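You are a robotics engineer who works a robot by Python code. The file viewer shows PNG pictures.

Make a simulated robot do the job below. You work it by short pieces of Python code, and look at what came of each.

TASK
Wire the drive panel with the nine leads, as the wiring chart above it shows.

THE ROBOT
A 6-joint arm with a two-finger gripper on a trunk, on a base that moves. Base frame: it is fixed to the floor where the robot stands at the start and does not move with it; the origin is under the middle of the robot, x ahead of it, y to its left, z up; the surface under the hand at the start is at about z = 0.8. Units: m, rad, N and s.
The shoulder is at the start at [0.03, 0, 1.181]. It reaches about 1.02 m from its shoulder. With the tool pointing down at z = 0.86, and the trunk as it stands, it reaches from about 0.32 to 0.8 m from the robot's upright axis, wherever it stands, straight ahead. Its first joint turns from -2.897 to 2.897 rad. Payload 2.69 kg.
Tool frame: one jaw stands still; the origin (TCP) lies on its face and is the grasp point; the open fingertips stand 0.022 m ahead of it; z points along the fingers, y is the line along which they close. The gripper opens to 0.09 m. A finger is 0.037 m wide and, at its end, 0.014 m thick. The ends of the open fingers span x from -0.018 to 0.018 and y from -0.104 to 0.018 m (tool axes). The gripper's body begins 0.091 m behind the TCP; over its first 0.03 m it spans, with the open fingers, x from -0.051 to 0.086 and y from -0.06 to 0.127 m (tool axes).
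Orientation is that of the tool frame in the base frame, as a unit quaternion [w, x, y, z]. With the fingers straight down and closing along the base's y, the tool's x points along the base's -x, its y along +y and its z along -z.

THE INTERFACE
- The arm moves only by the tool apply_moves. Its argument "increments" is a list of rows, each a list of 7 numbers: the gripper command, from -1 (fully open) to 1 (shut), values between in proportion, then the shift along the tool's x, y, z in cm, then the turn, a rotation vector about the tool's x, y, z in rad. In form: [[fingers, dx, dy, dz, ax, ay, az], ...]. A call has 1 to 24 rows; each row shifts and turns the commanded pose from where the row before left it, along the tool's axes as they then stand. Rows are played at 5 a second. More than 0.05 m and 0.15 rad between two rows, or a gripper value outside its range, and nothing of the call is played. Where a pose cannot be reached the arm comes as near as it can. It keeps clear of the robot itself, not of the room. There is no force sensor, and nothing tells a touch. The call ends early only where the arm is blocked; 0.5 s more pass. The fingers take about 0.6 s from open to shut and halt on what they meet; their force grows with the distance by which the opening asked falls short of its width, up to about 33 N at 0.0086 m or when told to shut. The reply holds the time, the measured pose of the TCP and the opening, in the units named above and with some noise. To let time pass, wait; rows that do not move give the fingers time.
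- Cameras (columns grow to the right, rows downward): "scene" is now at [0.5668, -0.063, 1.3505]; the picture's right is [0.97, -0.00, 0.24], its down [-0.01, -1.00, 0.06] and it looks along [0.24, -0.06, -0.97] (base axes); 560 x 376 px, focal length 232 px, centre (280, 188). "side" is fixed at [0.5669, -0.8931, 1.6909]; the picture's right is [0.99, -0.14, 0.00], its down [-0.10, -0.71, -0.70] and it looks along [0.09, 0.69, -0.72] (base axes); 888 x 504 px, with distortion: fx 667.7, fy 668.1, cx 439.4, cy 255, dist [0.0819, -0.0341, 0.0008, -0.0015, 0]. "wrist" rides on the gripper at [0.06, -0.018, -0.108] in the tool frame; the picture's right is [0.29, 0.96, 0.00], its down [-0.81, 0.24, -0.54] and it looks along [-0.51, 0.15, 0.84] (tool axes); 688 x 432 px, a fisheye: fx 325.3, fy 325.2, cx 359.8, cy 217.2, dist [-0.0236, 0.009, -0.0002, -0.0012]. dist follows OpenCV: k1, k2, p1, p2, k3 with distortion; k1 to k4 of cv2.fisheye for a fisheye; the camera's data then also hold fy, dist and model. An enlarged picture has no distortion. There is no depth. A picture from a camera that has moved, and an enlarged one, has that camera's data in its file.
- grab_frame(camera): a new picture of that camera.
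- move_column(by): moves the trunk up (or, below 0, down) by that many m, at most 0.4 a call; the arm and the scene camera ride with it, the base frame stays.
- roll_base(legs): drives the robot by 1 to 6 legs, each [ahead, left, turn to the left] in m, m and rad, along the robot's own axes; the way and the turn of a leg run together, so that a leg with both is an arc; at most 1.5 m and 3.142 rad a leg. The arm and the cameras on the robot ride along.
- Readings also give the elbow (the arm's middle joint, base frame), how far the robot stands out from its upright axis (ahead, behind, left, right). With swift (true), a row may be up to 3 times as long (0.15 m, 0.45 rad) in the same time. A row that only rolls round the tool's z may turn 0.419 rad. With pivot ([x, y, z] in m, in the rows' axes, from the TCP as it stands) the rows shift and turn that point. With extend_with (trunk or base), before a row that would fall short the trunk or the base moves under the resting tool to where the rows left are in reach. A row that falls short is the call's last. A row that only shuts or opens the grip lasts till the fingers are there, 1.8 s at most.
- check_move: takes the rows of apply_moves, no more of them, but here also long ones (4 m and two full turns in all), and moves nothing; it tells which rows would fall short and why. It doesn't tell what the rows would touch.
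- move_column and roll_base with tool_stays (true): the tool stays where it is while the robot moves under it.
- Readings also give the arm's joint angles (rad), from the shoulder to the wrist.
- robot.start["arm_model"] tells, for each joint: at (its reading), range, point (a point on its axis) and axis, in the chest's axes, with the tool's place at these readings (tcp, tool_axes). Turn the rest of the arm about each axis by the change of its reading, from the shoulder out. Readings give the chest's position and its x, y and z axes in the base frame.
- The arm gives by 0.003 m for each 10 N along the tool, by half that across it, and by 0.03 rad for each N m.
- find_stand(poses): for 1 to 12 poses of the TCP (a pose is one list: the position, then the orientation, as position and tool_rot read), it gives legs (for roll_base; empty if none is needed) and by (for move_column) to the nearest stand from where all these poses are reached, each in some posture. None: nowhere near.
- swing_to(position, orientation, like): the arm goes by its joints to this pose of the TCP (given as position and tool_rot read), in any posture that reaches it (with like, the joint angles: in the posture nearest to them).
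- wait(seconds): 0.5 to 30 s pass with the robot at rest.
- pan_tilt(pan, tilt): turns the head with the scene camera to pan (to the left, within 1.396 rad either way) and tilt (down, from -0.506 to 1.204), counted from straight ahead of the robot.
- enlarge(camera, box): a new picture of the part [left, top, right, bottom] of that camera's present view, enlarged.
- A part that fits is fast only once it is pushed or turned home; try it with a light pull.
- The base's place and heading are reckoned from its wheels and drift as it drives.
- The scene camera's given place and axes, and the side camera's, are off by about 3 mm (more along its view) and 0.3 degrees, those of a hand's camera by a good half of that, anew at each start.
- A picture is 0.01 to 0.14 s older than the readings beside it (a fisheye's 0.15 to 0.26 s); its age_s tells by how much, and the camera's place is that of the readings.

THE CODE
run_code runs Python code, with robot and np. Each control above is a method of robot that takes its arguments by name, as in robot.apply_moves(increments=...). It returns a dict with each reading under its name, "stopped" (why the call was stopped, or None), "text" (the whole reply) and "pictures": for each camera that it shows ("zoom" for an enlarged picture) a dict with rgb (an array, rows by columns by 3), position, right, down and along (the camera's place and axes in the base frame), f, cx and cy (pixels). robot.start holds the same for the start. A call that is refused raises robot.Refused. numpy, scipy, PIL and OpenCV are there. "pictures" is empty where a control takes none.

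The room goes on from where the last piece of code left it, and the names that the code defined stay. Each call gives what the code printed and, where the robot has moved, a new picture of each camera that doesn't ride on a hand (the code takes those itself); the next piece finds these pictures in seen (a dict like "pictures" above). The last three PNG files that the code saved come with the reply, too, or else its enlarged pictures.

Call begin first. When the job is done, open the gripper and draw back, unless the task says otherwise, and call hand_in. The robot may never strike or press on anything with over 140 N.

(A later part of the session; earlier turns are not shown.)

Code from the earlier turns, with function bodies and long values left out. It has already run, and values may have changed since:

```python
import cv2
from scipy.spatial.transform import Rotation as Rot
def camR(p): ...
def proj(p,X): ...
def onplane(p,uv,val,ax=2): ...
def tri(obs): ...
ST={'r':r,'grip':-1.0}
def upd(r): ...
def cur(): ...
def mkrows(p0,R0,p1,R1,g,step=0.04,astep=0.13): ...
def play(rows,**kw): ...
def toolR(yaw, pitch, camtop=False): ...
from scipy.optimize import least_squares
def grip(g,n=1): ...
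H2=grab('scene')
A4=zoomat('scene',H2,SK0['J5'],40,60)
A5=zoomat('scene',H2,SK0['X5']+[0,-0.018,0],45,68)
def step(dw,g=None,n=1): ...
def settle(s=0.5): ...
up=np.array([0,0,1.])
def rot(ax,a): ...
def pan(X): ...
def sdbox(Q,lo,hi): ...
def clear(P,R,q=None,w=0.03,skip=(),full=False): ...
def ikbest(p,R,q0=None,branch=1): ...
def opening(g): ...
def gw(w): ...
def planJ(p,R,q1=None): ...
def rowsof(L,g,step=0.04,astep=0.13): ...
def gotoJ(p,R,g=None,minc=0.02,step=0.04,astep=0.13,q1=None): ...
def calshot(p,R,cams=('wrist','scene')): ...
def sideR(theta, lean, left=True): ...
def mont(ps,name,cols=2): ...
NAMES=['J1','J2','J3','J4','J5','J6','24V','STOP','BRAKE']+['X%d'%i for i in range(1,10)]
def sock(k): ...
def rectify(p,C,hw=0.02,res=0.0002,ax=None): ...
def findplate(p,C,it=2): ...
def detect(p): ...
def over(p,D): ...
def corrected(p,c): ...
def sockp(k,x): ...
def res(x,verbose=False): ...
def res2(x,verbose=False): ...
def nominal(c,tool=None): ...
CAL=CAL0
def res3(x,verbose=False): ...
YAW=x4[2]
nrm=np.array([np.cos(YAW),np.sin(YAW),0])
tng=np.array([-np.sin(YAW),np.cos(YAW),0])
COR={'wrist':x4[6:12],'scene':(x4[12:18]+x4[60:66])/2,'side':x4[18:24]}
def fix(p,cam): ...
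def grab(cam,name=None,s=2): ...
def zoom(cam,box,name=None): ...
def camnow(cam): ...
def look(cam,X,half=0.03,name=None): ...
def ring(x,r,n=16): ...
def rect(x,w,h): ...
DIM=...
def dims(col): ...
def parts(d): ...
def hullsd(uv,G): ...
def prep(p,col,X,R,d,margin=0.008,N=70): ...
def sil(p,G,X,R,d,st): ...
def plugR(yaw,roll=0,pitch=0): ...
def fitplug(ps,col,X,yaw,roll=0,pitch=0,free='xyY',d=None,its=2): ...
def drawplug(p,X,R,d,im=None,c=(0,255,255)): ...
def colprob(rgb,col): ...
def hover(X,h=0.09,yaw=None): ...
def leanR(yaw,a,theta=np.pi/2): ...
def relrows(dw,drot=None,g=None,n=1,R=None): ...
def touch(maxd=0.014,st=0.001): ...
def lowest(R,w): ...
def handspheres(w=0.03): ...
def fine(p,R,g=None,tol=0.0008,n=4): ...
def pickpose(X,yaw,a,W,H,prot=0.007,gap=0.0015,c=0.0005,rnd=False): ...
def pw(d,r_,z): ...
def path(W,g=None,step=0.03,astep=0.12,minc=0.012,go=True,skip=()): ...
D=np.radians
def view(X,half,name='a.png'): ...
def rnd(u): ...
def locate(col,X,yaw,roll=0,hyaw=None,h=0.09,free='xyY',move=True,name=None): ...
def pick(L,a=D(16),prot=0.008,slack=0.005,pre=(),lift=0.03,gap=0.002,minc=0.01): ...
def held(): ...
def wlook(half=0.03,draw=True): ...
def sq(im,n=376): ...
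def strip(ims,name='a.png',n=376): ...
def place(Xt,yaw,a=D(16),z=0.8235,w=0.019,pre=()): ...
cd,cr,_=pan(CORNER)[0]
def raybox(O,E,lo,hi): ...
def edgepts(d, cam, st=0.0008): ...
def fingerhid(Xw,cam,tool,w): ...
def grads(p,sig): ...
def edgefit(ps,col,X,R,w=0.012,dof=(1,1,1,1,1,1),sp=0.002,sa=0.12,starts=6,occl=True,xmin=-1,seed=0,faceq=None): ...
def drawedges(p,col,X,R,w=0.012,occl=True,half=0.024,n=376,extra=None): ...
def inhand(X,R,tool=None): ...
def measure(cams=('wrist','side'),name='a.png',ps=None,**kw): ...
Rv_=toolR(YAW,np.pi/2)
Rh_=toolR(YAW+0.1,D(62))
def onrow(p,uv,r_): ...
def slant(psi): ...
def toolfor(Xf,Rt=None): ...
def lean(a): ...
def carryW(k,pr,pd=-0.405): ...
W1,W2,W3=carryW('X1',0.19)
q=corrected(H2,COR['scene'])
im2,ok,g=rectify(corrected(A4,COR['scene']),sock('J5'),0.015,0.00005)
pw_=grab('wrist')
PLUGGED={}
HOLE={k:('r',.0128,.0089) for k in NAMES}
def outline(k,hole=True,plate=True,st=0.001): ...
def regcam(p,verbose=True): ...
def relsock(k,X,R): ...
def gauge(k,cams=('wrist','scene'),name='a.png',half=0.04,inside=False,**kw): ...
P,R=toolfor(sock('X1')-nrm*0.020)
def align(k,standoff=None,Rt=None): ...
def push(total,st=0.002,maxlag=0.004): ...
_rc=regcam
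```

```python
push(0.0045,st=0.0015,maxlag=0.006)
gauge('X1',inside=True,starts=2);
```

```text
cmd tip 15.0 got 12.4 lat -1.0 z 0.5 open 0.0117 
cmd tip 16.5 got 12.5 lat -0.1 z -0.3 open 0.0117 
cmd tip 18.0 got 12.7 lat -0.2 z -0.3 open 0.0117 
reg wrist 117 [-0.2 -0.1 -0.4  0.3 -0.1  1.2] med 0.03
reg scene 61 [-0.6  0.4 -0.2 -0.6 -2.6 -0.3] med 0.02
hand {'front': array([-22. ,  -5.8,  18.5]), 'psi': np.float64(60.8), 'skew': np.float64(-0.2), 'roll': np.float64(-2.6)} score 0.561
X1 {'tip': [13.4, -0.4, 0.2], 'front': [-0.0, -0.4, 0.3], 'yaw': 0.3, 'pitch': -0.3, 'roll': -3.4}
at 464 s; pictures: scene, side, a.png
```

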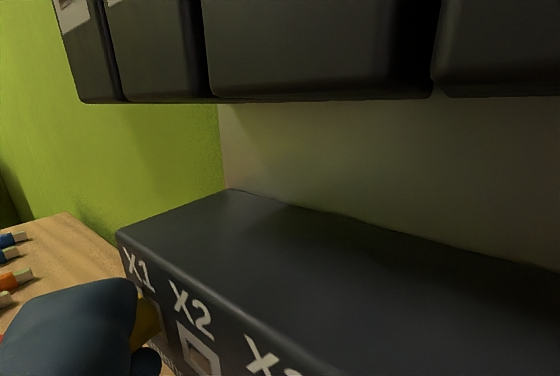

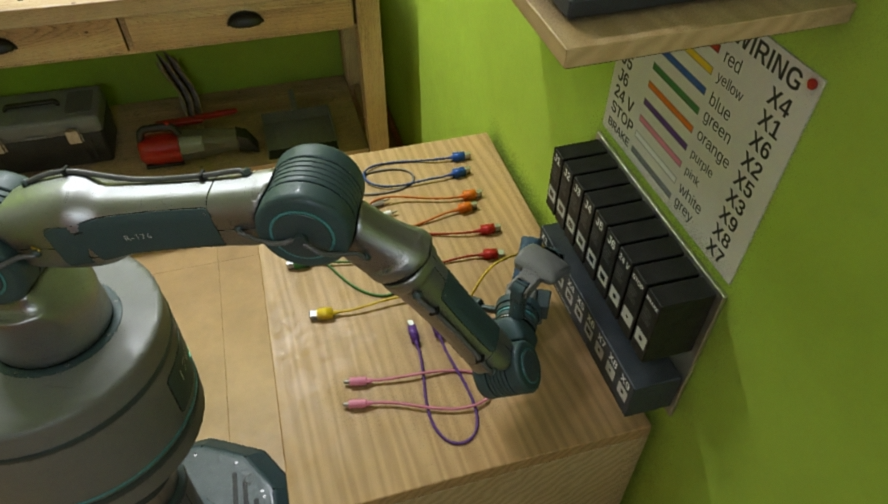

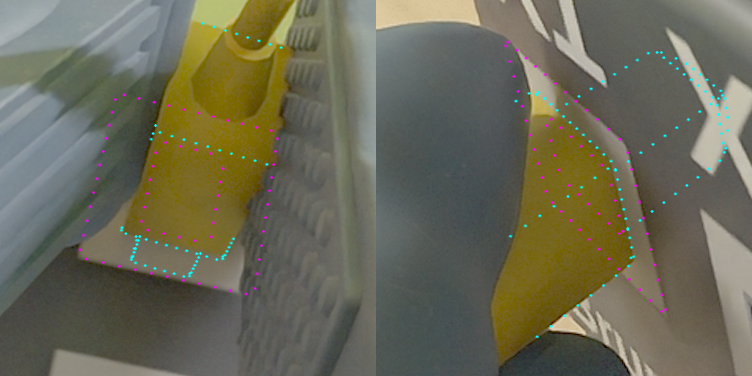

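```python
push(-0.0075,st=0.0015)
gauge('X1',cams=('scene',),inside=True,starts=1,dof=(1,0,0,0,0,0));
```

```text
cmd tip 16.5 got 12.6 lat -0.2 z -0.3 open 0.0117 
cmd tip 15.0 got 12.6 lat -0.2 z -0.3 open 0.0117 
cmd tip 13.5 got 12.6 lat -0.1 z -0.3 open 0.0117 
cmd tip 12.0 got 12.6 lat -0.0 z -0.3 open 0.0117 
cmd tip 10.5 got 12.4 lat 0.1 z -0.2 open 0.0117 
reg scene 67 [-0.8  0.4 -0.2 -0.6 -1.3 -0.3] med 0.02
hand {'front': array([-22.9,  -5.8,  19. ]), 'psi': np.float64(60.8), 'skew': np.float64(-0.2), 'roll': np.float64(-2.6)} score 0.588
X1 {'tip': [14.2, -0.6, 0.4], 'front': [0.8, -0.5, 0.4], 'yaw': -0.4, 'pitch': -0.2, 'roll': -3.5}
at 469 s; pictures: scene, side, a.png
```

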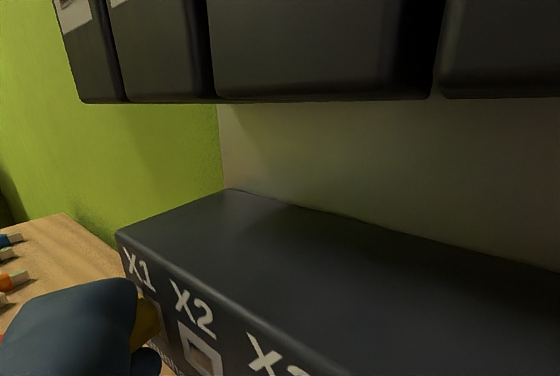

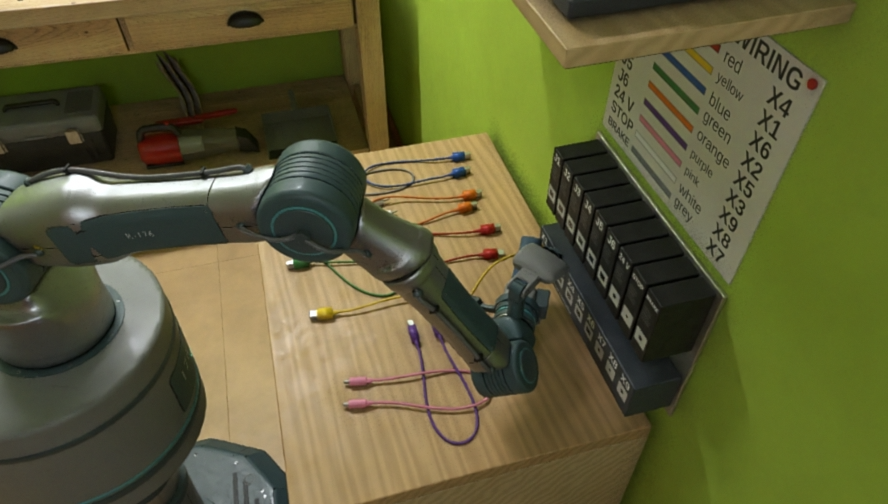

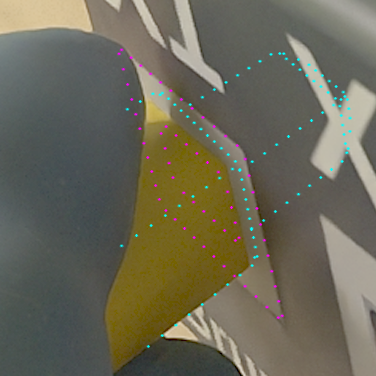

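```python
def release(k,side=True):
    X,R=held();Rt=ST['meas'][1];PLUGGED[k]=(sock(k),Rt)
    w=ST['r']['opening'];P,Q=cur()
    grip(gw(w+0.008 if side else w+0.0045),2);ST['hold']=None
    step(Q[:,1]*0.001-nrm*0.001);step(-Q[:,2]*0.012);step(-Q[:,2]*0.035,n=3);step(-Q[:,2]*0.01-nrm*0.02,n=2);settle()
push(0.005,st=0.0025);push(-0.0027,st=0.003)
release('X1');step([0,0,0.08],n=3);r=upd(robot.pan_tilt(pan=0,tilt=0))
gotoJ(pw(-0.28,0.2,0.99),toolR(YAW,np.pi/2),0.5)
z=look('side',sock('X1')-nrm*0.02,0.02,'a.png')
```

```text
cmd tip 13.0 got 12.5 lat -0.0 z -0.2 open 0.0117 
cmd tip 15.5 got 12.5 lat -0.1 z -0.2 open 0.0117 
cmd tip 12.8 got 12.5 lat -0.1 z -0.2 open 0.0117 
at 483 s; pictures: scene, side, a.png
```

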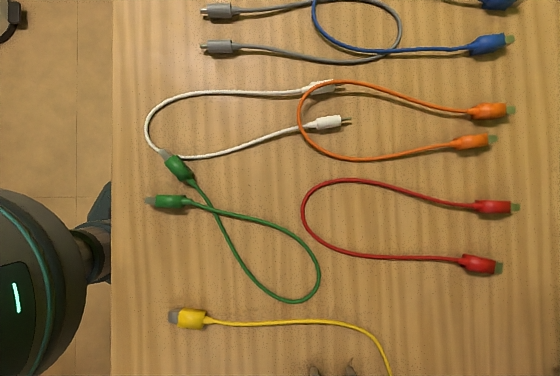

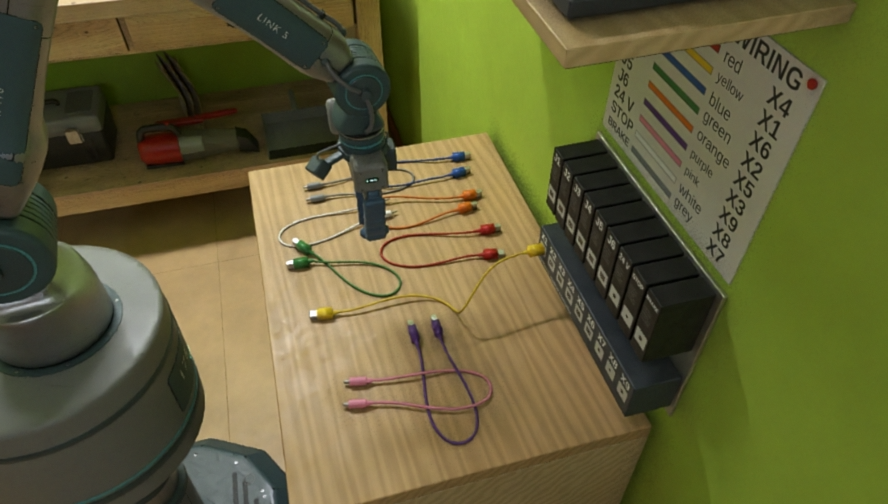

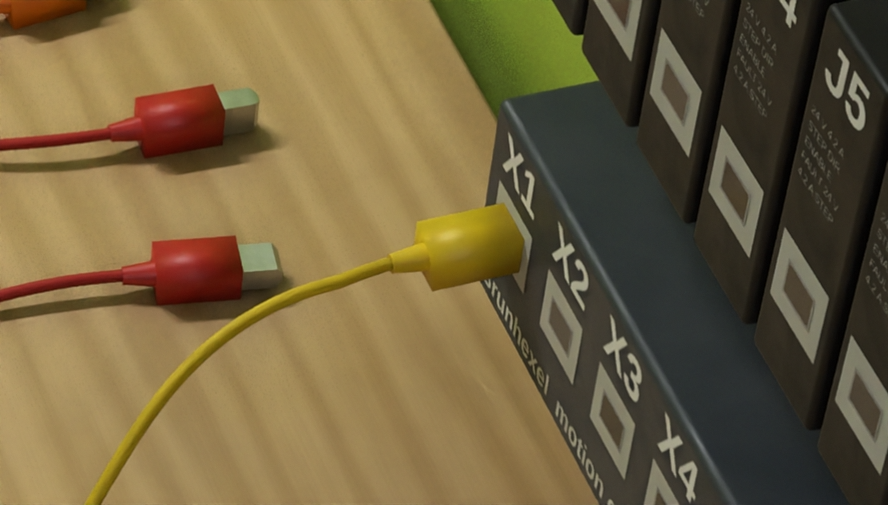

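```python
hs=fix(seen['scene'],'scene');Xg=onplane(hs,(156,202),0.81);Xg2=onplane(hs,(167,157),0.81)
sg_=look('side',Xg,0.02)
Lg=locate('green',Xg,YAW+np.pi)
for r0 in (0,np.pi/2):
    X,R,d,u=fitplug([Lg['p'],sg_],'green',Lg['X'],Lg['yaw'],r0,free='xyzYr');print(rnd(u))
strip([Lg['im'],sg_['rgb']])
for a in (10,16):
    P,R=pickpose(Lg['X'],Lg['yaw'],D(a),.013,.015);print(ikbest(P,R))
```

```text
green {'x': 0.4192, 'y': -0.0279, 'z': 0.8075, 'Y': 3.2379, 'r': 0.0, 'p': 0.0, 'rms': 0.0929} [-0.4086  0.3069  0.8075]
{'x': 0.4204, 'y': -0.0274, 'z': 0.8073, 'Y': 3.2297, 'r': -0.0375, 'p': 0.0, 'rms': 0.1531}
{'x': 0.4204, 'y': -0.0268, 'z': 0.8069, 'Y': 3.2161, 'r': 1.4839, 'p': 0.0, 'rms': 0.1879}
[-0.4764  0.6287  0.      2.2585 -0.4262  0.3714 -2.2209]
[-0.5285  0.6569  0.      2.2181 -0.5291  0.4764 -2.0784]
at 485 s; pictures: scene, side, a.png
```

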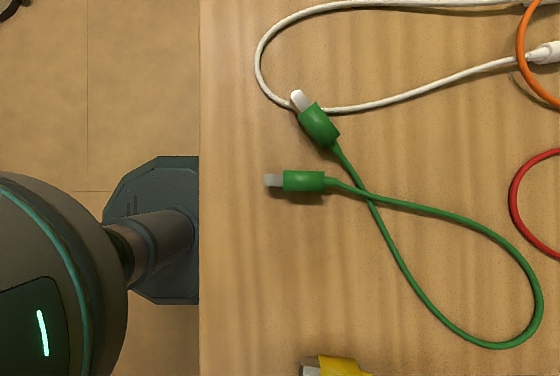

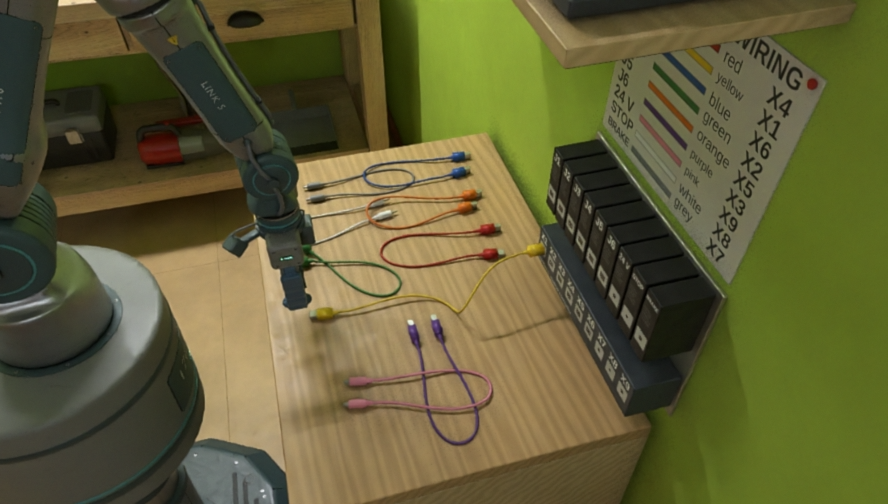

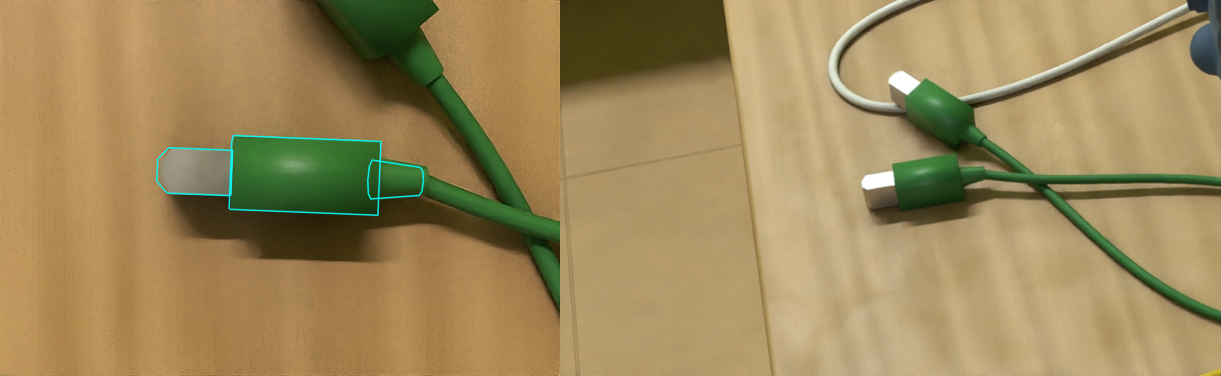

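```python
pick(Lg,prot=-0.020,lift=0.008)
def putdown(dw,w=0.019):
    P,R=cur();step(np.array([dw[0],dw[1],0]),n=max(1,int(np.linalg.norm(dw)/0.01)));settle();step([0,0,0.8235-cur()[0][2]]);settle();X,Rp=held()
    grip(gw(w),2);ST['hold']=None;step(-R[:,2]*0.012+R[:,1]*0.0015);step(-R[:,2]*0.03,n=2);step([0,0,0.04],n=2);return X
X=putdown(-0.03*tng-0.005*nrm)
Lg=locate('green',X,Lg['yaw'],hyaw=YAW+np.pi*0.9)
strip([Lg['im']])
```

```text
pick err [-0.0015  0.002   0.0001] dz 0 opening 0.0119 0.0119 (('body', 'table'), 0.0924)
green {'x': 0.4176, 'y': -0.0623, 'z': 0.8075, 'Y': 3.2642, 'r': 0.0, 'p': 0.0, 'rms': 0.055} [-0.415   0.2731  0.8075]
at 506 s; pictures: scene, side, a.png
```

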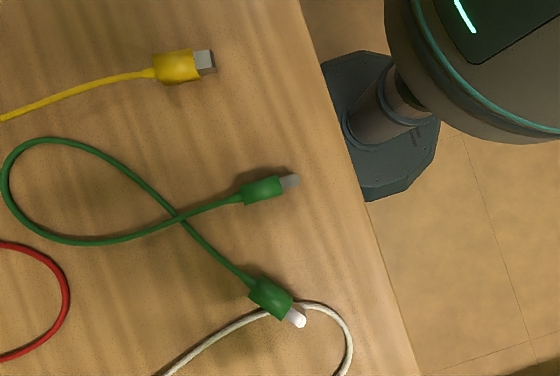

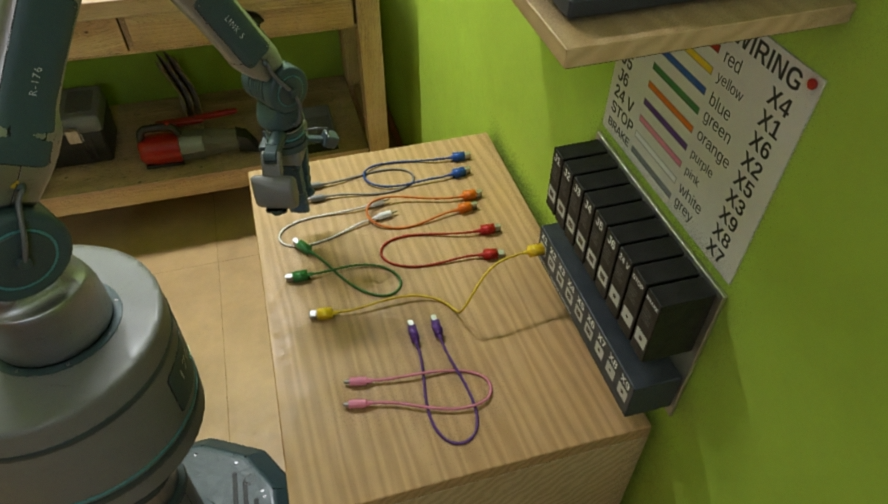

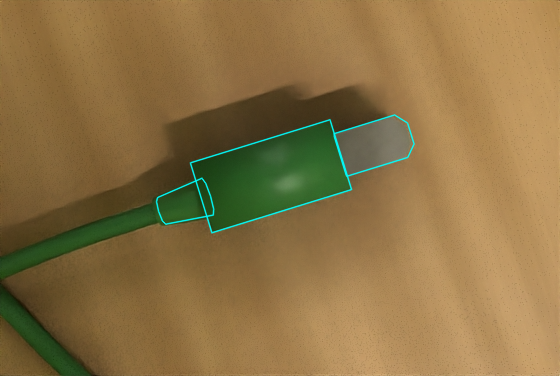

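```python
def tocorner(mid=()):
    W=list(mid)+[(pw(-0.45,0.47,1.285),leanR(YAW+0.5,0,D(55))),(pw(-0.53,0.60,1.275),leanR(YAW,0,D(60)))]
    path(W,step=0.018);settle(3)
    path([(pw(-0.53,0.612,0.89),leanR(YAW,0,D(72)))],step=0.02);settle(1)
def seat():
    Aw=pw(cd+0.004,cr+0.0018,0.824);Pp=Aw-Rv_@[0,0,0.005]
    path([(Pp+[0,0,0.03],Rv_)],step=0.012);settle(1)
    e=fine(Pp+[0,0,0.003],Rv_,n=4);step([0,0,-0.006]);settle()
    r=grip(gw(0.0113),2);log=[]
    for i in range(11):
        r0=step([0,0,-0.0018]);r=settle();P,R=cur();A=pan(P+R@[0,0,0.005])[0];log.append(round((A[2]-0.8)*1000,1))
        if r0['stopped'] or A[2]<0.8082 or (len(log)>2 and log[-1]<10.2 and log[-2]-log[-1]<0.3): break
    print('seat',log,np.round((A-[cd,cr,0.8])*1000,1),r['opening'])
    step([0,0,0.002]);grip(1,1);step([0,0,0.03],n=3)
    ST['hold'].update(X=np.array([ST['hold']['X'][0],-0.0063,0.0061]),R=np.array([[-1,0,0],[0,1,0],[0,0,-1.]]).T)
    return log[-1]<11
def hook(top=0.7675):
    P0=pw(cd-0.05,0.56,0.755)
    path([(pw(cd-0.06,0.60,0.85),toolR(YAW,D(72))),(pw(cd-0.05,0.56,0.80),Rh_),(P0,Rh_)],step=0.012);settle();fine(P0,Rh_,n=2)
    grip(gw(0.008),2);step(nrm*0.0255,n=5);settle();print('in',np.round((pan(cur()[0])[0]-[cd,0.56,0.755])*1000,1))
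    step([0,0,top-0.755],n=6);settle();print('up',np.round((pan(cur()[0])[0]-[cd,0.56,0.755])*1000,1),ST['r']['opening'])
    step([0,0,-0.003]);grip(1,1);step(-nrm*0.03,n=3);slant(D(66));step([0,0,0.05],n=3);settle()
    upd(robot.pan_tilt(pan=-0.45,tilt=0.45))
    return measure(('wrist','scene'),name=None,sa=0.15)
pick(Lg,prot=0.009);im0=wlook()[1]
tocorner([(pw(-0.39,0.29,0.97),leanR(YAW+2.6,D(8),D(90))),(pw(-0.38,0.32,1.12),leanR(YAW+1.6,0,D(75))),(pw(-0.39,0.34,1.29),leanR(YAW+1.1,0,D(55)))])
if seat(): strip([im0]+hook())
```

```text
pick err [-0.0002 -0.0004  0.0012] dz 0 opening 0.0123 0.0121 (('body', 'table'), 0.0924)
seat [np.float64(20.7), np.float64(17.9), np.float64(16.3), np.float64(17.7), np.float64(14.8), np.float64(14.9), np.float64(11.9), np.float64(9.4), np.float64(9.2)] [2.  0.6 9.2] 0.0126
in [-28.4  -1.5  -1.5]
up [-29.1  -1.5  10. ] 0.0122
in hand {'front': array([-27.3,  -3.4,  19.5]), 'psi': np.float64(72.9), 'skew': np.float64(2.2), 'roll': np.float64(-3.1)} score 0.412 t 20.8
at 578 s; pictures: scene, side, a.png
```

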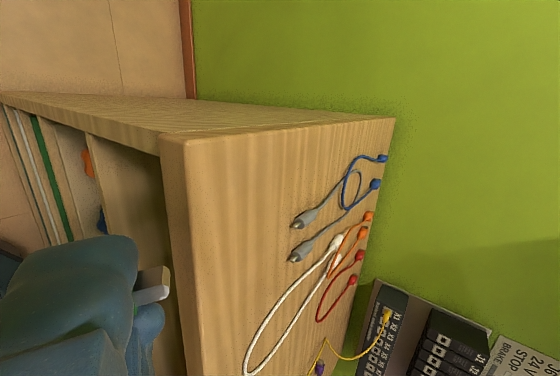

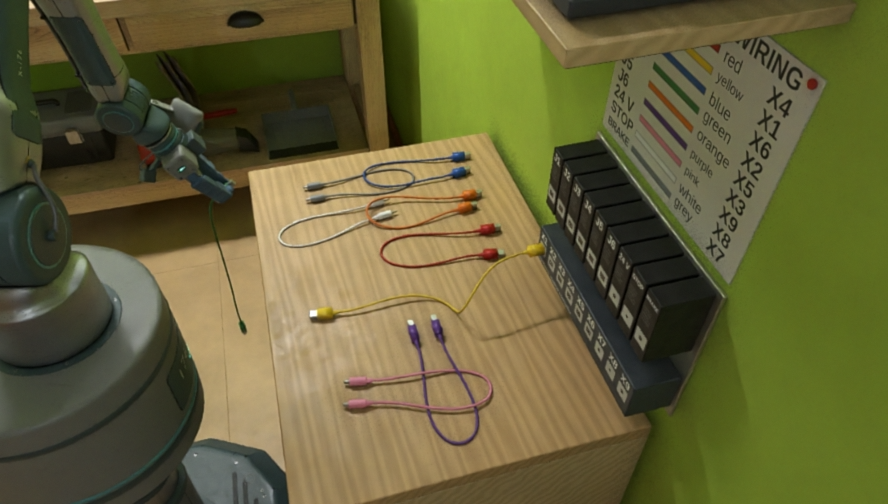

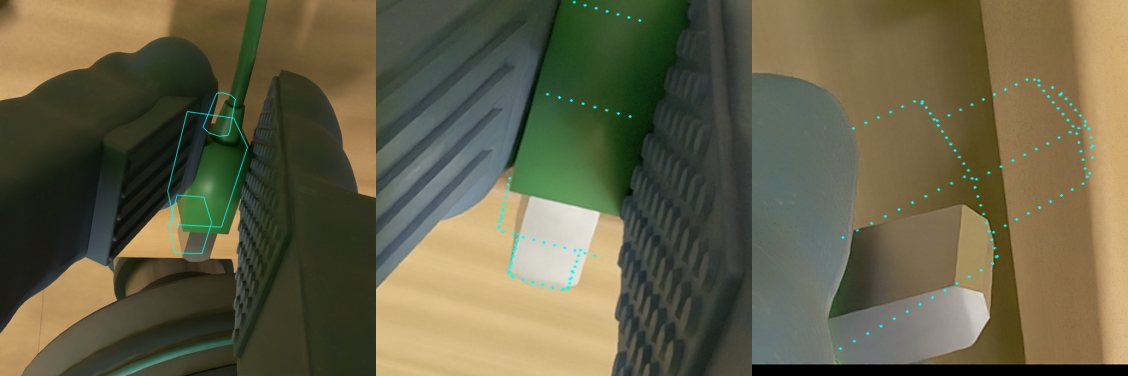

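```python
def sethold(front,psi,roll=0):
    e=np.array([-np.sin(psi),0,np.cos(psi)]);ST['hold']['X']=np.array(front,float);ST['hold']['R']=np.c_[e,[0,1,0],np.cross(e,[0,1,0])]@rot([1,0,0],roll)
ps=ST['ps'];P,Q=cur()
X,e=tri([(ps[0],proj(ps[0],held()[0])[0]),(ps[1],proj(ps[1],held()[0])[0])])
sethold([-0.019,-0.0063,0.010],D(78))
measure(ps=ps,sp=0.004,sa=0.25,starts=10);
```

```text
in hand {'front': array([-18.4,  -2.9,  12.3]), 'psi': np.float64(92.4), 'skew': np.float64(-0.2), 'roll': np.float64(-10.2)} score 0.474 t 3.2
at 578 s; pictures: a.png
```

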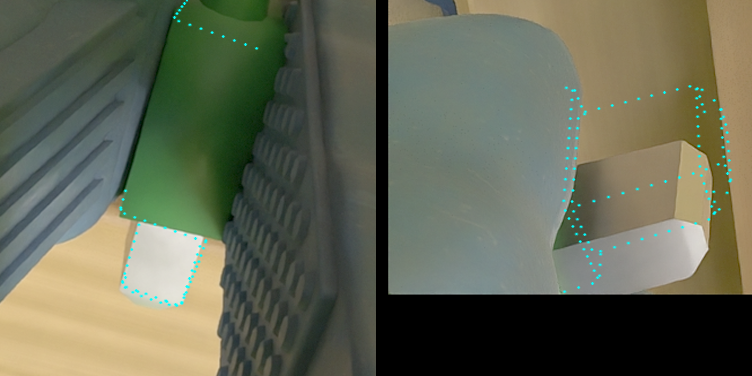

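```python
def gridflush(ps,psis=range(52,116,6),y=-0.0063,roll=0,xs=np.arange(-0.032,-0.011,0.001),zs_=np.arange(-0.006,0.026,0.001),top=4):
    P,Q=cur();col=ST['hold']['col'];d=dims(col);w=ST['r']['opening'];out=[]
    G=np.array([[x,y,z] for x in xs for z in zs_])
    for psi in psis:
        sethold([-0.022,y,0.01],D(psi),roll);X0,R=held();tot=np.zeros(len(G));ws=0
        for p in ps:
            Pl,Tl=edgepts(d,R.T@(p['position']-X0),0.0012);k=Pl[:,0]>-0.003;Pl,Tl=Pl[k],Tl[k]
            a=proj(p,X0+Pl@R.T);t=proj(p,X0+(Pl+Tl*1e-4)@R.T)-a;wt=np.linalg.norm(t,axis=1);n=np.c_[t[:,1],-t[:,0]]/wt[:,None]
            ppm=p['f']/np.linalg.norm(X0-p['position'])/1000;wt=wt/(ppm*.1);gx,gy=grads(p,max(0.8,round(0.45*ppm*2)/2))
            uv=(proj(p,((P+G@Q.T)[:,None]+(Pl@R.T)[None]).reshape(-1,3))-.5).astype(np.float32).reshape(len(G),len(Pl),2)
            A=cv2.remap(gx,uv[...,0],uv[...,1],cv2.INTER_LINEAR);B=cv2.remap(gy,uv[...,0],uv[...,1],cv2.INTER_LINEAR)
            g=np.linalg.norm(A*n[None,:,:1]+B*n[None,:,1:],axis=2);tot+=(wt*np.sqrt(g/(g+.25))).sum(1);ws+=wt.sum()
        i=np.argmax(tot);out.append((tot[i]/ws,psi,G[i]))
    out.sort(key=lambda t:-t[0]);best=None
    for s,psi,g in out[:top]:
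        sethold(g,D(psi),roll);X,R,sc=edgefit(ps,col,*held(),w,starts=1)
        if best is None or sc>best[2]: best=(X,R,sc)
    X,R,sc=best;ST['hold'].update(X=Q.T@(X-P),R=Q.T@R);print('in hand',inhand(X,R),'score',round(sc,3))
    return [drawedges(p,col,X,R,w) for p in ps]
strip(gridflush(ps))
```

```text
in hand {'front': array([-16.1,  -4.8,   7.9]), 'psi': np.float64(99.8), 'skew': np.float64(0.9), 'roll': np.float64(1.5)} score 0.545
at 578 s; pictures: a.png
```

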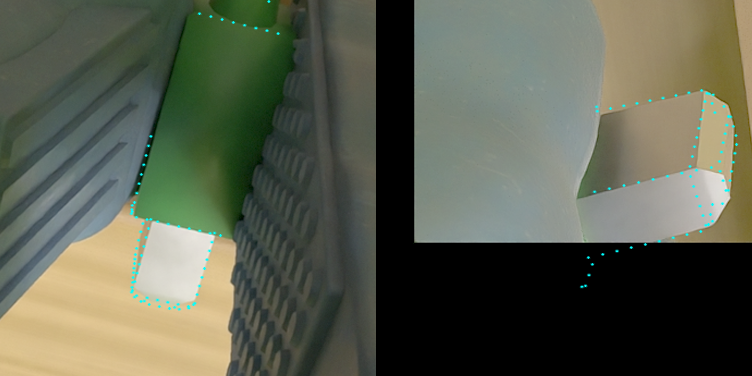

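```python
r=upd(robot.pan_tilt(pan=0,tilt=0))
W=[(pw(cd-0.06,0.57,1.0),toolR(YAW,D(65))),(pw(cd-0.05,0.57,1.29),toolR(YAW,D(50))),(pw(-0.24,0.25,1.29),toolR(YAW-0.2,D(45)))]
W3=[(pw(-0.24,0.25,1.245),toolR(YAW-0.2,D(45))),(pw(-0.29,0.25,1.22),toolR(YAW-0.2,D(50))),(pw(-0.36,0.26,1.16),toolR(YAW-0.2,D(60))),(pw(-0.38,0.28,1.08),toolR(YAW-0.1,D(75))),(pw(-0.34,0.30,0.95),toolR(YAW,D(92)))]
print(path(W+W3,go=False))
path(W,step=0.02);settle(4);path(W3,step=0.011);settle(1)
```

```text
(array([-0.3366,  0.3692,  0.    ,  2.1469,  0.0245,  0.659 ,  0.3114]), (('fixed', 'table'), 0.0424), np.float64(0.4546261710865645))
at 604 s; pictures: scene, side
```

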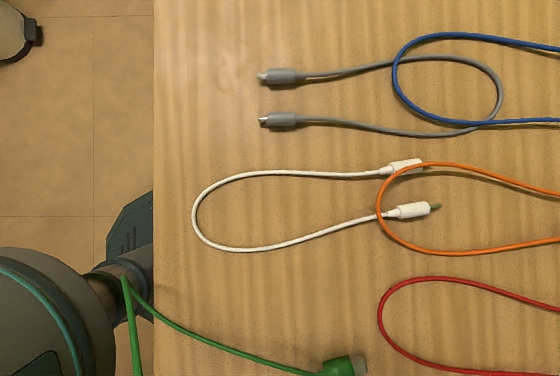

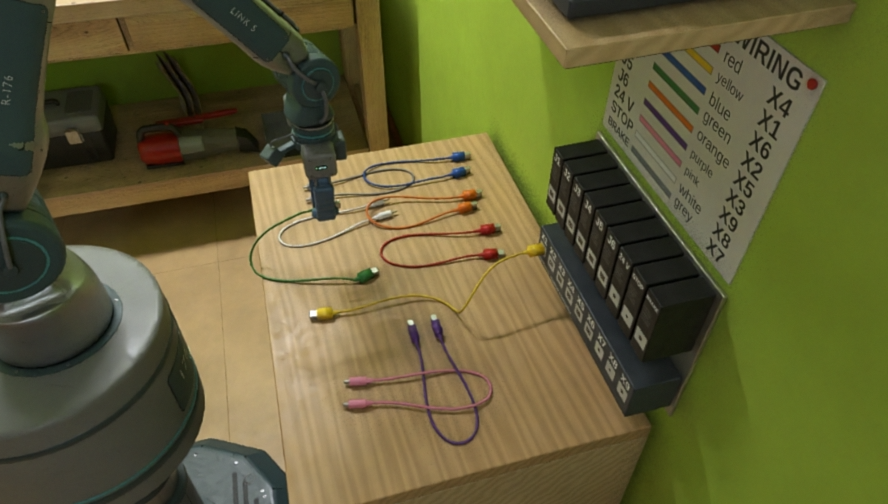

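```python
R=toolR(YAW,D(95));P=pw(-0.295,0.31,0.825)
path([(P+[0,0,0.05],R),(P+[0,0,0.01],R)],step=0.015,minc=0.003);settle();step(P-cur()[0]);settle();X,Rp=held()
grip(gw(0.019),2);ST['hold']=None;step([0,0,0.012]+tng*0.001);step([0,0,0.06],n=3)
Lg=locate('green',X,YAW);strip([Lg['im']])
```

```text
green {'x': 0.5462, 'y': -0.0209, 'z': 0.8075, 'Y': -0.1274, 'r': 0.0, 'p': 0.0, 'rms': 0.0552} [-0.2819  0.2961  0.8075]
at 613 s; pictures: scene, side, a.png
```

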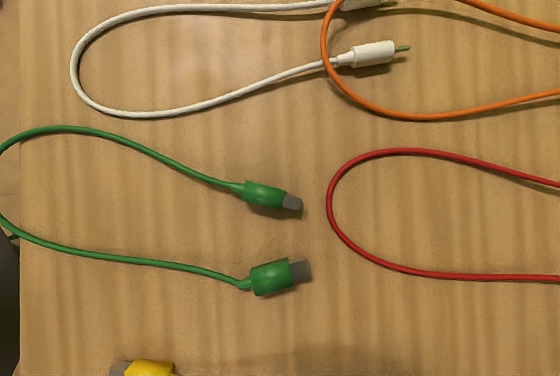

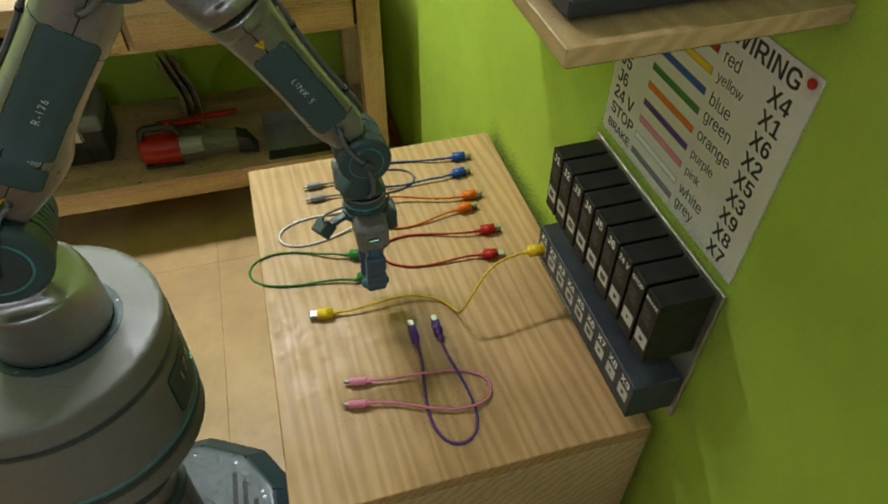

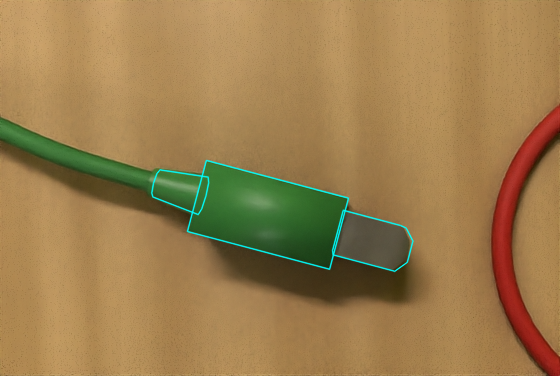

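```python
def seat():
    Aw=pw(cd+0.007,cr+0.0018,0.824);Pp=Aw-Rv_@[0,0,0.005]
    path([(Pp+[0,0,0.03],Rv_)],step=0.012);settle(1)
    e=fine(Pp+[0,0,0.003],Rv_,n=4);step([0,0,-0.006]);settle()
    r=grip(gw(0.0113),2);log=[]
    for i in range(11):
        r0=step([0,0,-0.0018]);r=settle();P,R=cur();A=pan(P+R@[0,0,0.005])[0];log.append(float(round((A[2]-0.8)*1000,1)))
        if r0['stopped'] or A[2]<0.8082 or (len(log)>2 and log[-1]<10.2 and log[-2]-log[-1]<0.3): break
    print('seat',log,np.round((A-[cd,cr,0.8])*1000,1),r['opening'])
    grip(1,1);step([0,0,0.032],n=3)
    sethold([ST['hold']['X'][0],-0.0063,0.0061],D(90))
    return log[-1]<11
def hook(top=0.766):
    P0=pw(cd-0.05,0.56,0.747)
    path([(pw(cd-0.06,0.60,0.85),toolR(YAW,D(72))),(pw(cd-0.05,0.56,0.80),Rh_),(P0,Rh_)],step=0.012);settle();fine(P0,Rh_,n=3)
    upd(robot.pan_tilt(pan=-0.45,tilt=0.55))
    ims=gridflush([look(c,held()[0],0.03) for c in('wrist','scene')],psis=range(78,104,6),top=2)
    X,R=held();tz=(X+parts(DIM['sq'])[2]@R.T)[:,2].max();print('tip top',round(tz,4))
    if tz>0.7685: step([0,0,0.7675-tz]);settle()
    z0=cur()[0][2];d0=pan(cur()[0])[0,0]
    step(nrm*(cd-0.0245-d0),n=5);settle();print('in',np.round((pan(cur()[0])[0]-[cd,0.56,0.755])*1000,1))
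    grip(gw(0.008),2)
    step([0,0,top-(z0+cur()[0][2])/2],n=7);settle();print('up',np.round((pan(cur()[0])[0]-[cd,0.56,0.755])*1000,1),ST['r']['opening'])
    grip(1,1);step([0,0,-0.004]);step(-nrm*0.03,n=3);slant(D(66));step([0,0,0.05],n=3);settle()
    return ims[1:]+gridflush([look(c,held()[0],0.03) for c in('wrist','scene')],psis=range(54,92,6),top=2)
pick(Lg,prot=0.009)
tocorner([(pw(-0.33,0.29,0.97),leanR(YAW,D(8),D(90))),(pw(-0.33,0.29,1.14),leanR(YAW,0,D(75))),(pw(-0.32,0.30,1.29),leanR(YAW+0.2,0,D(55)))])
if seat(): strip(hook())
```

```text
pick err [-0.0014 -0.0006  0.0004] dz 0 opening 0.0122 0.0122 (('body', 'table'), 0.0924)
seat [18.0, 17.0, 16.9, 13.2, 12.9, 13.0, 10.9, 10.2, 8.2, 8.1] [8.2 2.9 8.1] 0.0123
in hand {'front': array([-26.2,  -5.8,   5.9]), 'psi': np.float64(89.5), 'skew': np.float64(-0.3), 'roll': np.float64(1.3)} score 0.667
tip top 0.7649
in [-25.7  -0.8  -7.2]
up [-26.2  -1.    9. ] 0.0117
in hand {'front': array([-25.3,  -4.9,  13.4]), 'psi': np.float64(73.4), 'skew': np.float64(-0.7), 'roll': np.float64(1.8)} score 0.594
at 684 s; pictures: scene, side, a.png
```

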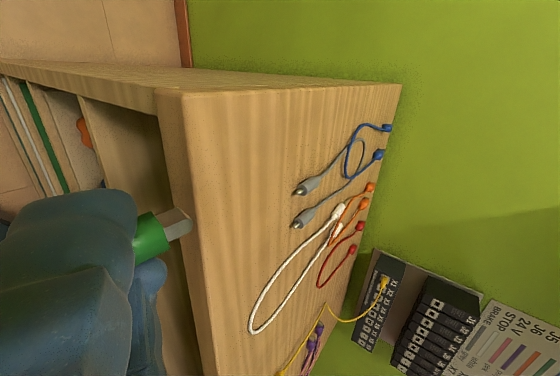

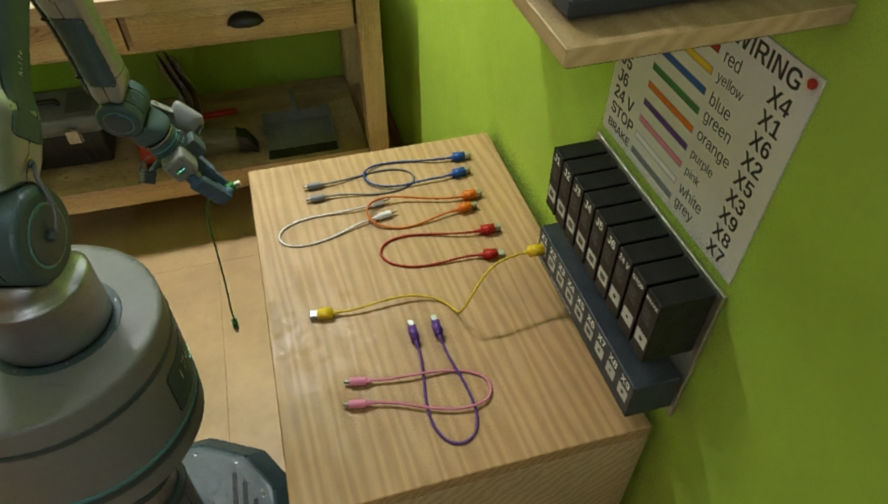

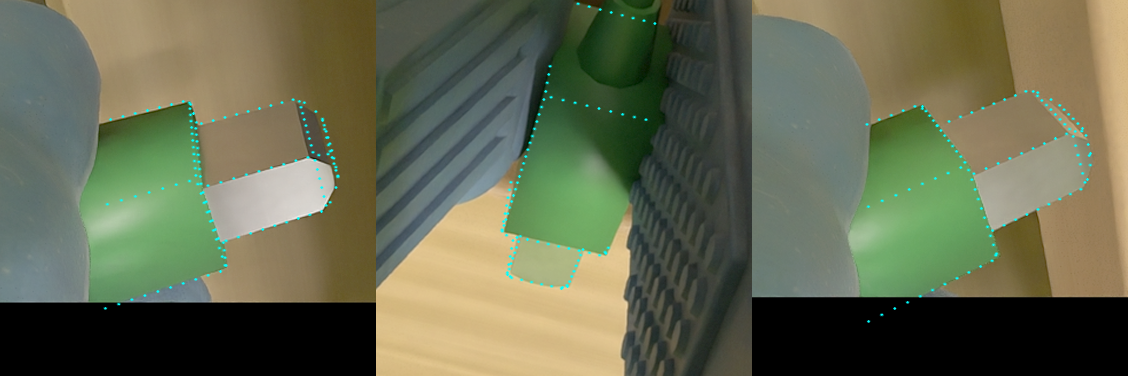

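```python
def rehook(top):
    P0=pw(cd-0.05,0.56,0.754)
    path([(P0,Rh_)],step=0.012);settle();fine(P0,Rh_,n=2)
    z0=cur()[0][2];d0=pan(cur()[0])[0,0]
    step(nrm*(cd-0.0245-d0),n=5);settle();print('in',np.round((pan(cur()[0])[0]-[cd,0.56,0.755])*1000,1))
    grip(gw(0.008),2)
    step([0,0,top-(z0+cur()[0][2])/2],n=7);settle();print('up',np.round((pan(cur()[0])[0]-[cd,0.56,0.755])*1000,1),ST['r']['opening'])
    grip(1,1);step([0,0,-0.004]);step(-nrm*0.03,n=3);slant(D(66));step([0,0,0.05],n=3);settle()
    return gridflush([look(c,held()[0],0.03) for c in('wrist','scene')],psis=range(54,80,5),top=2)
strip(rehook(0.7685))
P,R=toolfor(sock('X2'));print(clear(P,R,ikbest(P,R),0.012,full=True))
```

```text
in [-22.9   0.5  -0.8]
up [-23.9  -0.2  10.8] 0.0121
in hand {'front': array([-24.1,  -5.9,  13.7]), 'psi': np.float64(68.5), 'skew': np.float64(-0.4), 'roll': np.float64(1.3)} score 0.618
[(('fixed', 'low'), 0.0027), (('tip', 'low'), 0.0079), (('heel', 'low'), 0.0106), (('dark', 'low'), 0.0133), (('mov', 'low'), 0.0145), (('head', 'mods'), 0.0209)]
at 700 s; pictures: scene, side, a.png
```

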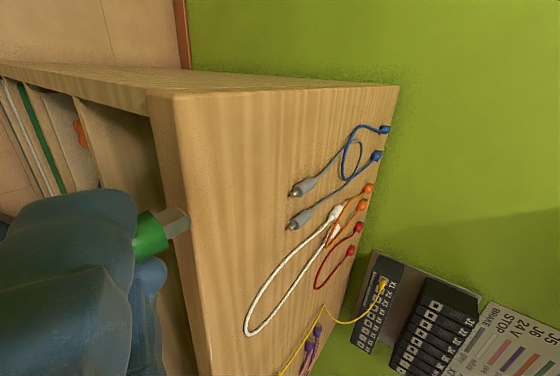

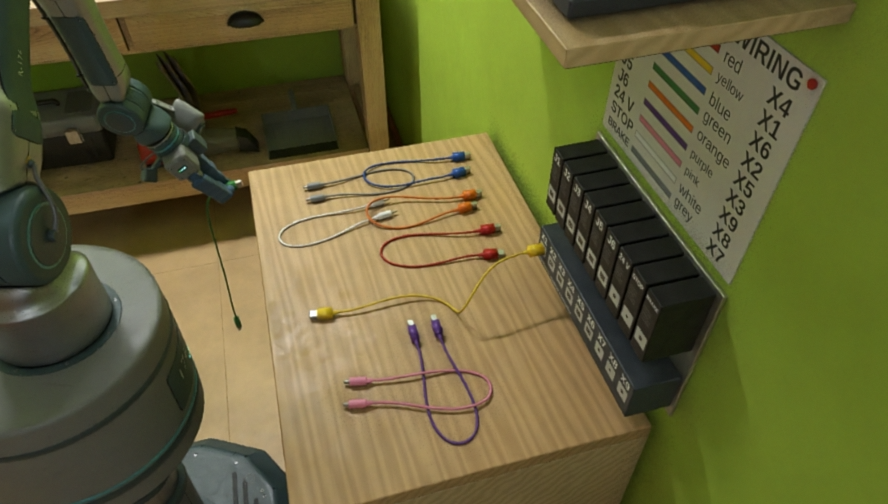

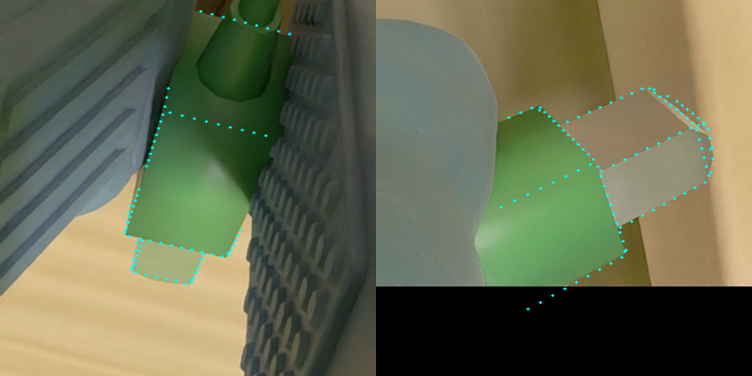

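```python
_ls=least_squares
def regcam(p,verbose=True):
    global least_squares
    def ls(f,x,loss=None,**kw):
        def g(x):
            r=f(x);a=r[:-6];return np.r_[np.sign(a)*np.sqrt(np.log1p(a*a)),r[-6:]]
        return _ls(g,x,**kw)
    least_squares=ls
    try: return _rc(p,verbose)
    finally: least_squares=_ls
def tosocket(k,pr,pd=-0.435):
    W1,W2,W3=carryW(k,pr,pd)
    print(path(W1+W2+W3,go=False))
    path(W1,step=0.025);path(W2,step=0.018);upd(robot.pan_tilt(pan=-0.45,tilt=0.5));settle(5)
    path(W3,step=0.011);settle(1)
    P,R=toolfor(sock(k)-nrm*0.020);path([(P,R)],step=0.01);settle();fine(P,R,n=3)
    return gauge(k,starts=4,sp=0.0012,sa=0.05)
tosocket('X2',0.13);
```

```text
(array([ 0.4446,  1.2506,  0.    ,  1.3114,  1.5234,  1.6341, -0.9875]), (('wrist', 'table'), 0.0394), np.float64(0.44268860539127286))
reg wrist 160 [ 0.6 -0.3 -0.1  1.2  1.3  0.3] med 0.06
reg scene 166 [-0.7  0.5 -0.1  0.1 -1.4 -0.7] med 0.03
hand {'front': array([-23.9,  -5.4,  15.7]), 'psi': np.float64(69.2), 'skew': np.float64(-0.2), 'roll': np.float64(0.8)} score 0.659
X2 {'tip': [-6.2, 0.4, -0.4], 'front': [-19.6, 0.6, -0.5], 'yaw': -0.6, 'pitch': 0.2, 'roll': -0.5}
at 736 s; pictures: scene, side, a.png
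```

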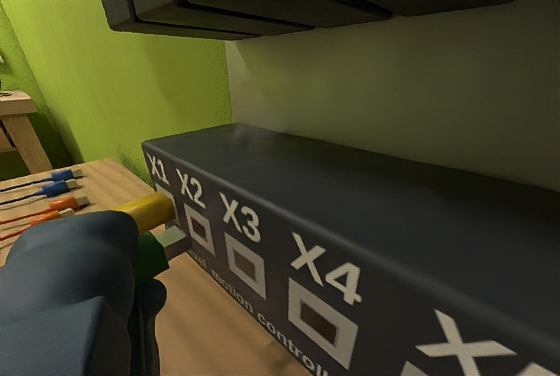

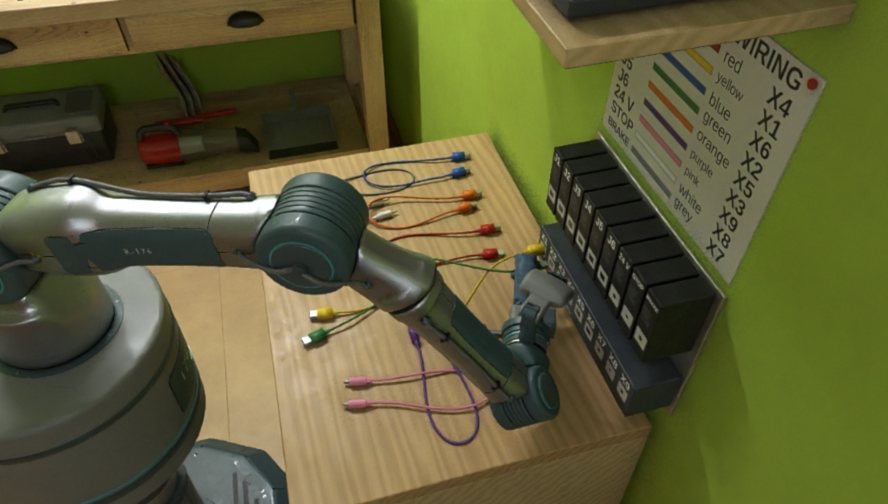

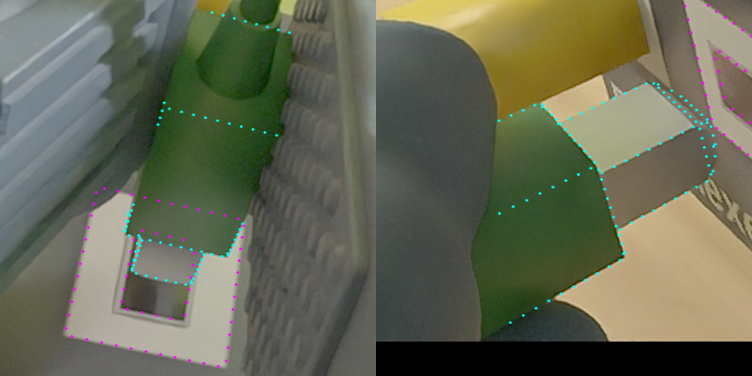

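```python
def push(total,st=0.002,maxlag=0.004):
    P1,dep=ST['ref'];n=int(np.ceil(abs(total)/st));log=[]
    for i in range(n):
        r=step(nrm*total/n);settle();P1=P1+nrm*total/n;dep+=total/n;e=cur()[0]-P1;ST['ref']=(P1,dep);ST['got']=dep+e@nrm
        log.append(f'{dep*1000:.1f}>{(dep+e@nrm)*1000:.1f}')
        if r['stopped']: ST['ref']=(cur()[0],dep+e@nrm);break
        if total>0 and -e@nrm>maxlag: break
    print(' '.join(log),f'| lat {e@tng*1000:.1f} z {e[2]*1000:.1f} open {ST["r"]["opening"]}')
def insert(k):
    l=dims(ST['hold']['col'])['l']
    align(k,0.002);push(0.002+l*0.6,maxlag=0.0042)
    if ST['got']>l*0.6-0.0035: push(l*0.4+0.0045,maxlag=0.0062)
    return gauge(k,inside=True,starts=2,sp=0.001,sa=0.03)
def pulltest():
    g0=ST['got'];push(g0-0.0022-ST['ref'][1],st=0.002);give=g0-ST['got']
    push(g0+0.003-ST['ref'][1],st=0.003,maxlag=0.01);push(g0+0.0003-ST['ref'][1],st=0.003);print('give',round(give*1000,1));return give
insert('X2');
```

```text
-0.3>-1.0 1.3>1.2 3.0>1.6 4.7>3.0 6.4>4.3 8.0>7.8 | lat 0.8 z -0.1 open 0.0116
10.0>10.5 12.0>10.9 14.0>11.2 15.9>12.7 17.9>13.3 | lat 1.8 z -0.1 open 0.0116
reg wrist 111 [ 0.3 -0.1 -0.9  0.2  0.6  0.3] med 0.03
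reg scene 72 [-0.4  0.3 -0.3 -0.8 -1.8 -0.9] med 0.03
hand {'front': array([-24.8,  -5.7,  14.3]), 'psi': np.float64(68.9), 'skew': np.float64(-0.2), 'roll': np.float64(1.0)} score 0.588
X2 {'tip': [13.6, 0.5, -0.1], 'front': [0.2, 0.4, -0.2], 'yaw': 0.6, 'pitch': 0.4, 'roll': 0.0}
at 748 s; pictures: scene, side, a.png
```

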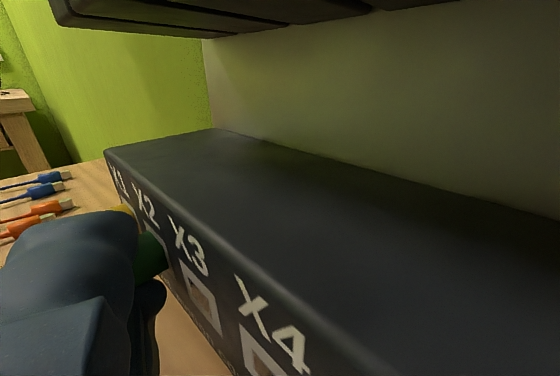

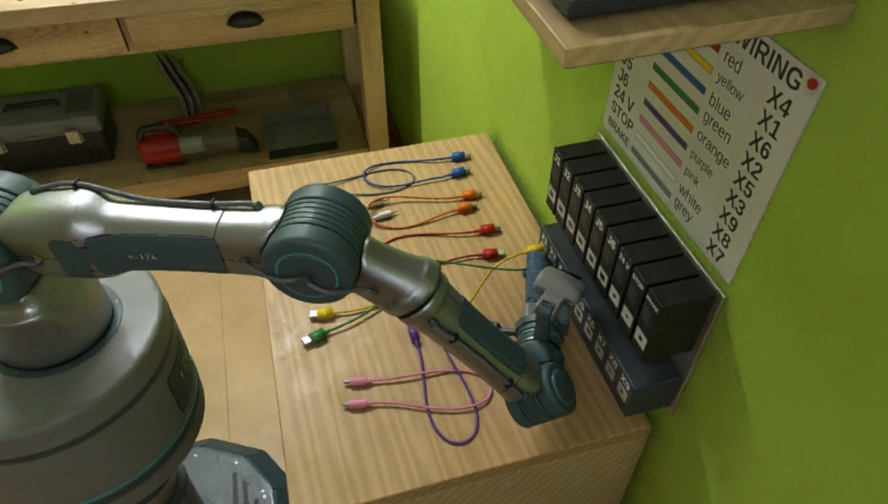

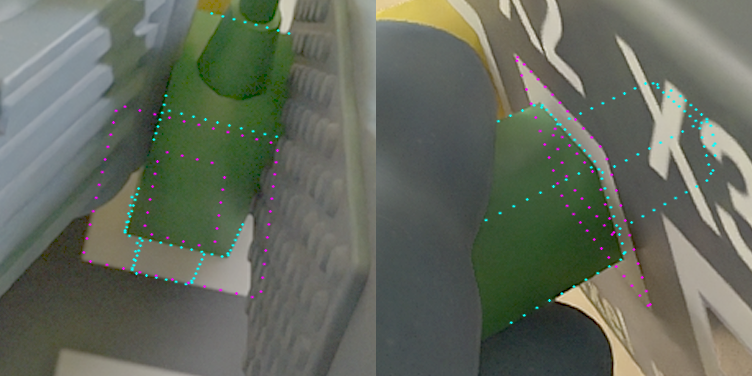

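```python
def finish(k,to=None):
    if pulltest()>0.0012: print('LOOSE?');return False
    release(k);step([0,0,0.09],n=3);upd(robot.pan_tilt(pan=0,tilt=0))
    gotoJ(pw(-0.28,-0.06,1.0) if to is None else to,toolR(YAW,np.pi/2),0.5);settle();return True
finish('X2');grab('scene','a.png');
```

```text
16.2>13.3 14.5>13.3 12.8>13.2 11.1>12.9 | lat 2.2 z -0.1 open 0.0116
13.7>12.9 16.3>13.0 | lat 1.9 z -0.1 open 0.0116
13.6>13.0 | lat 2.1 z -0.1 open 0.0116
give 0.4
at 766 s; pictures: scene, side, a.png
```

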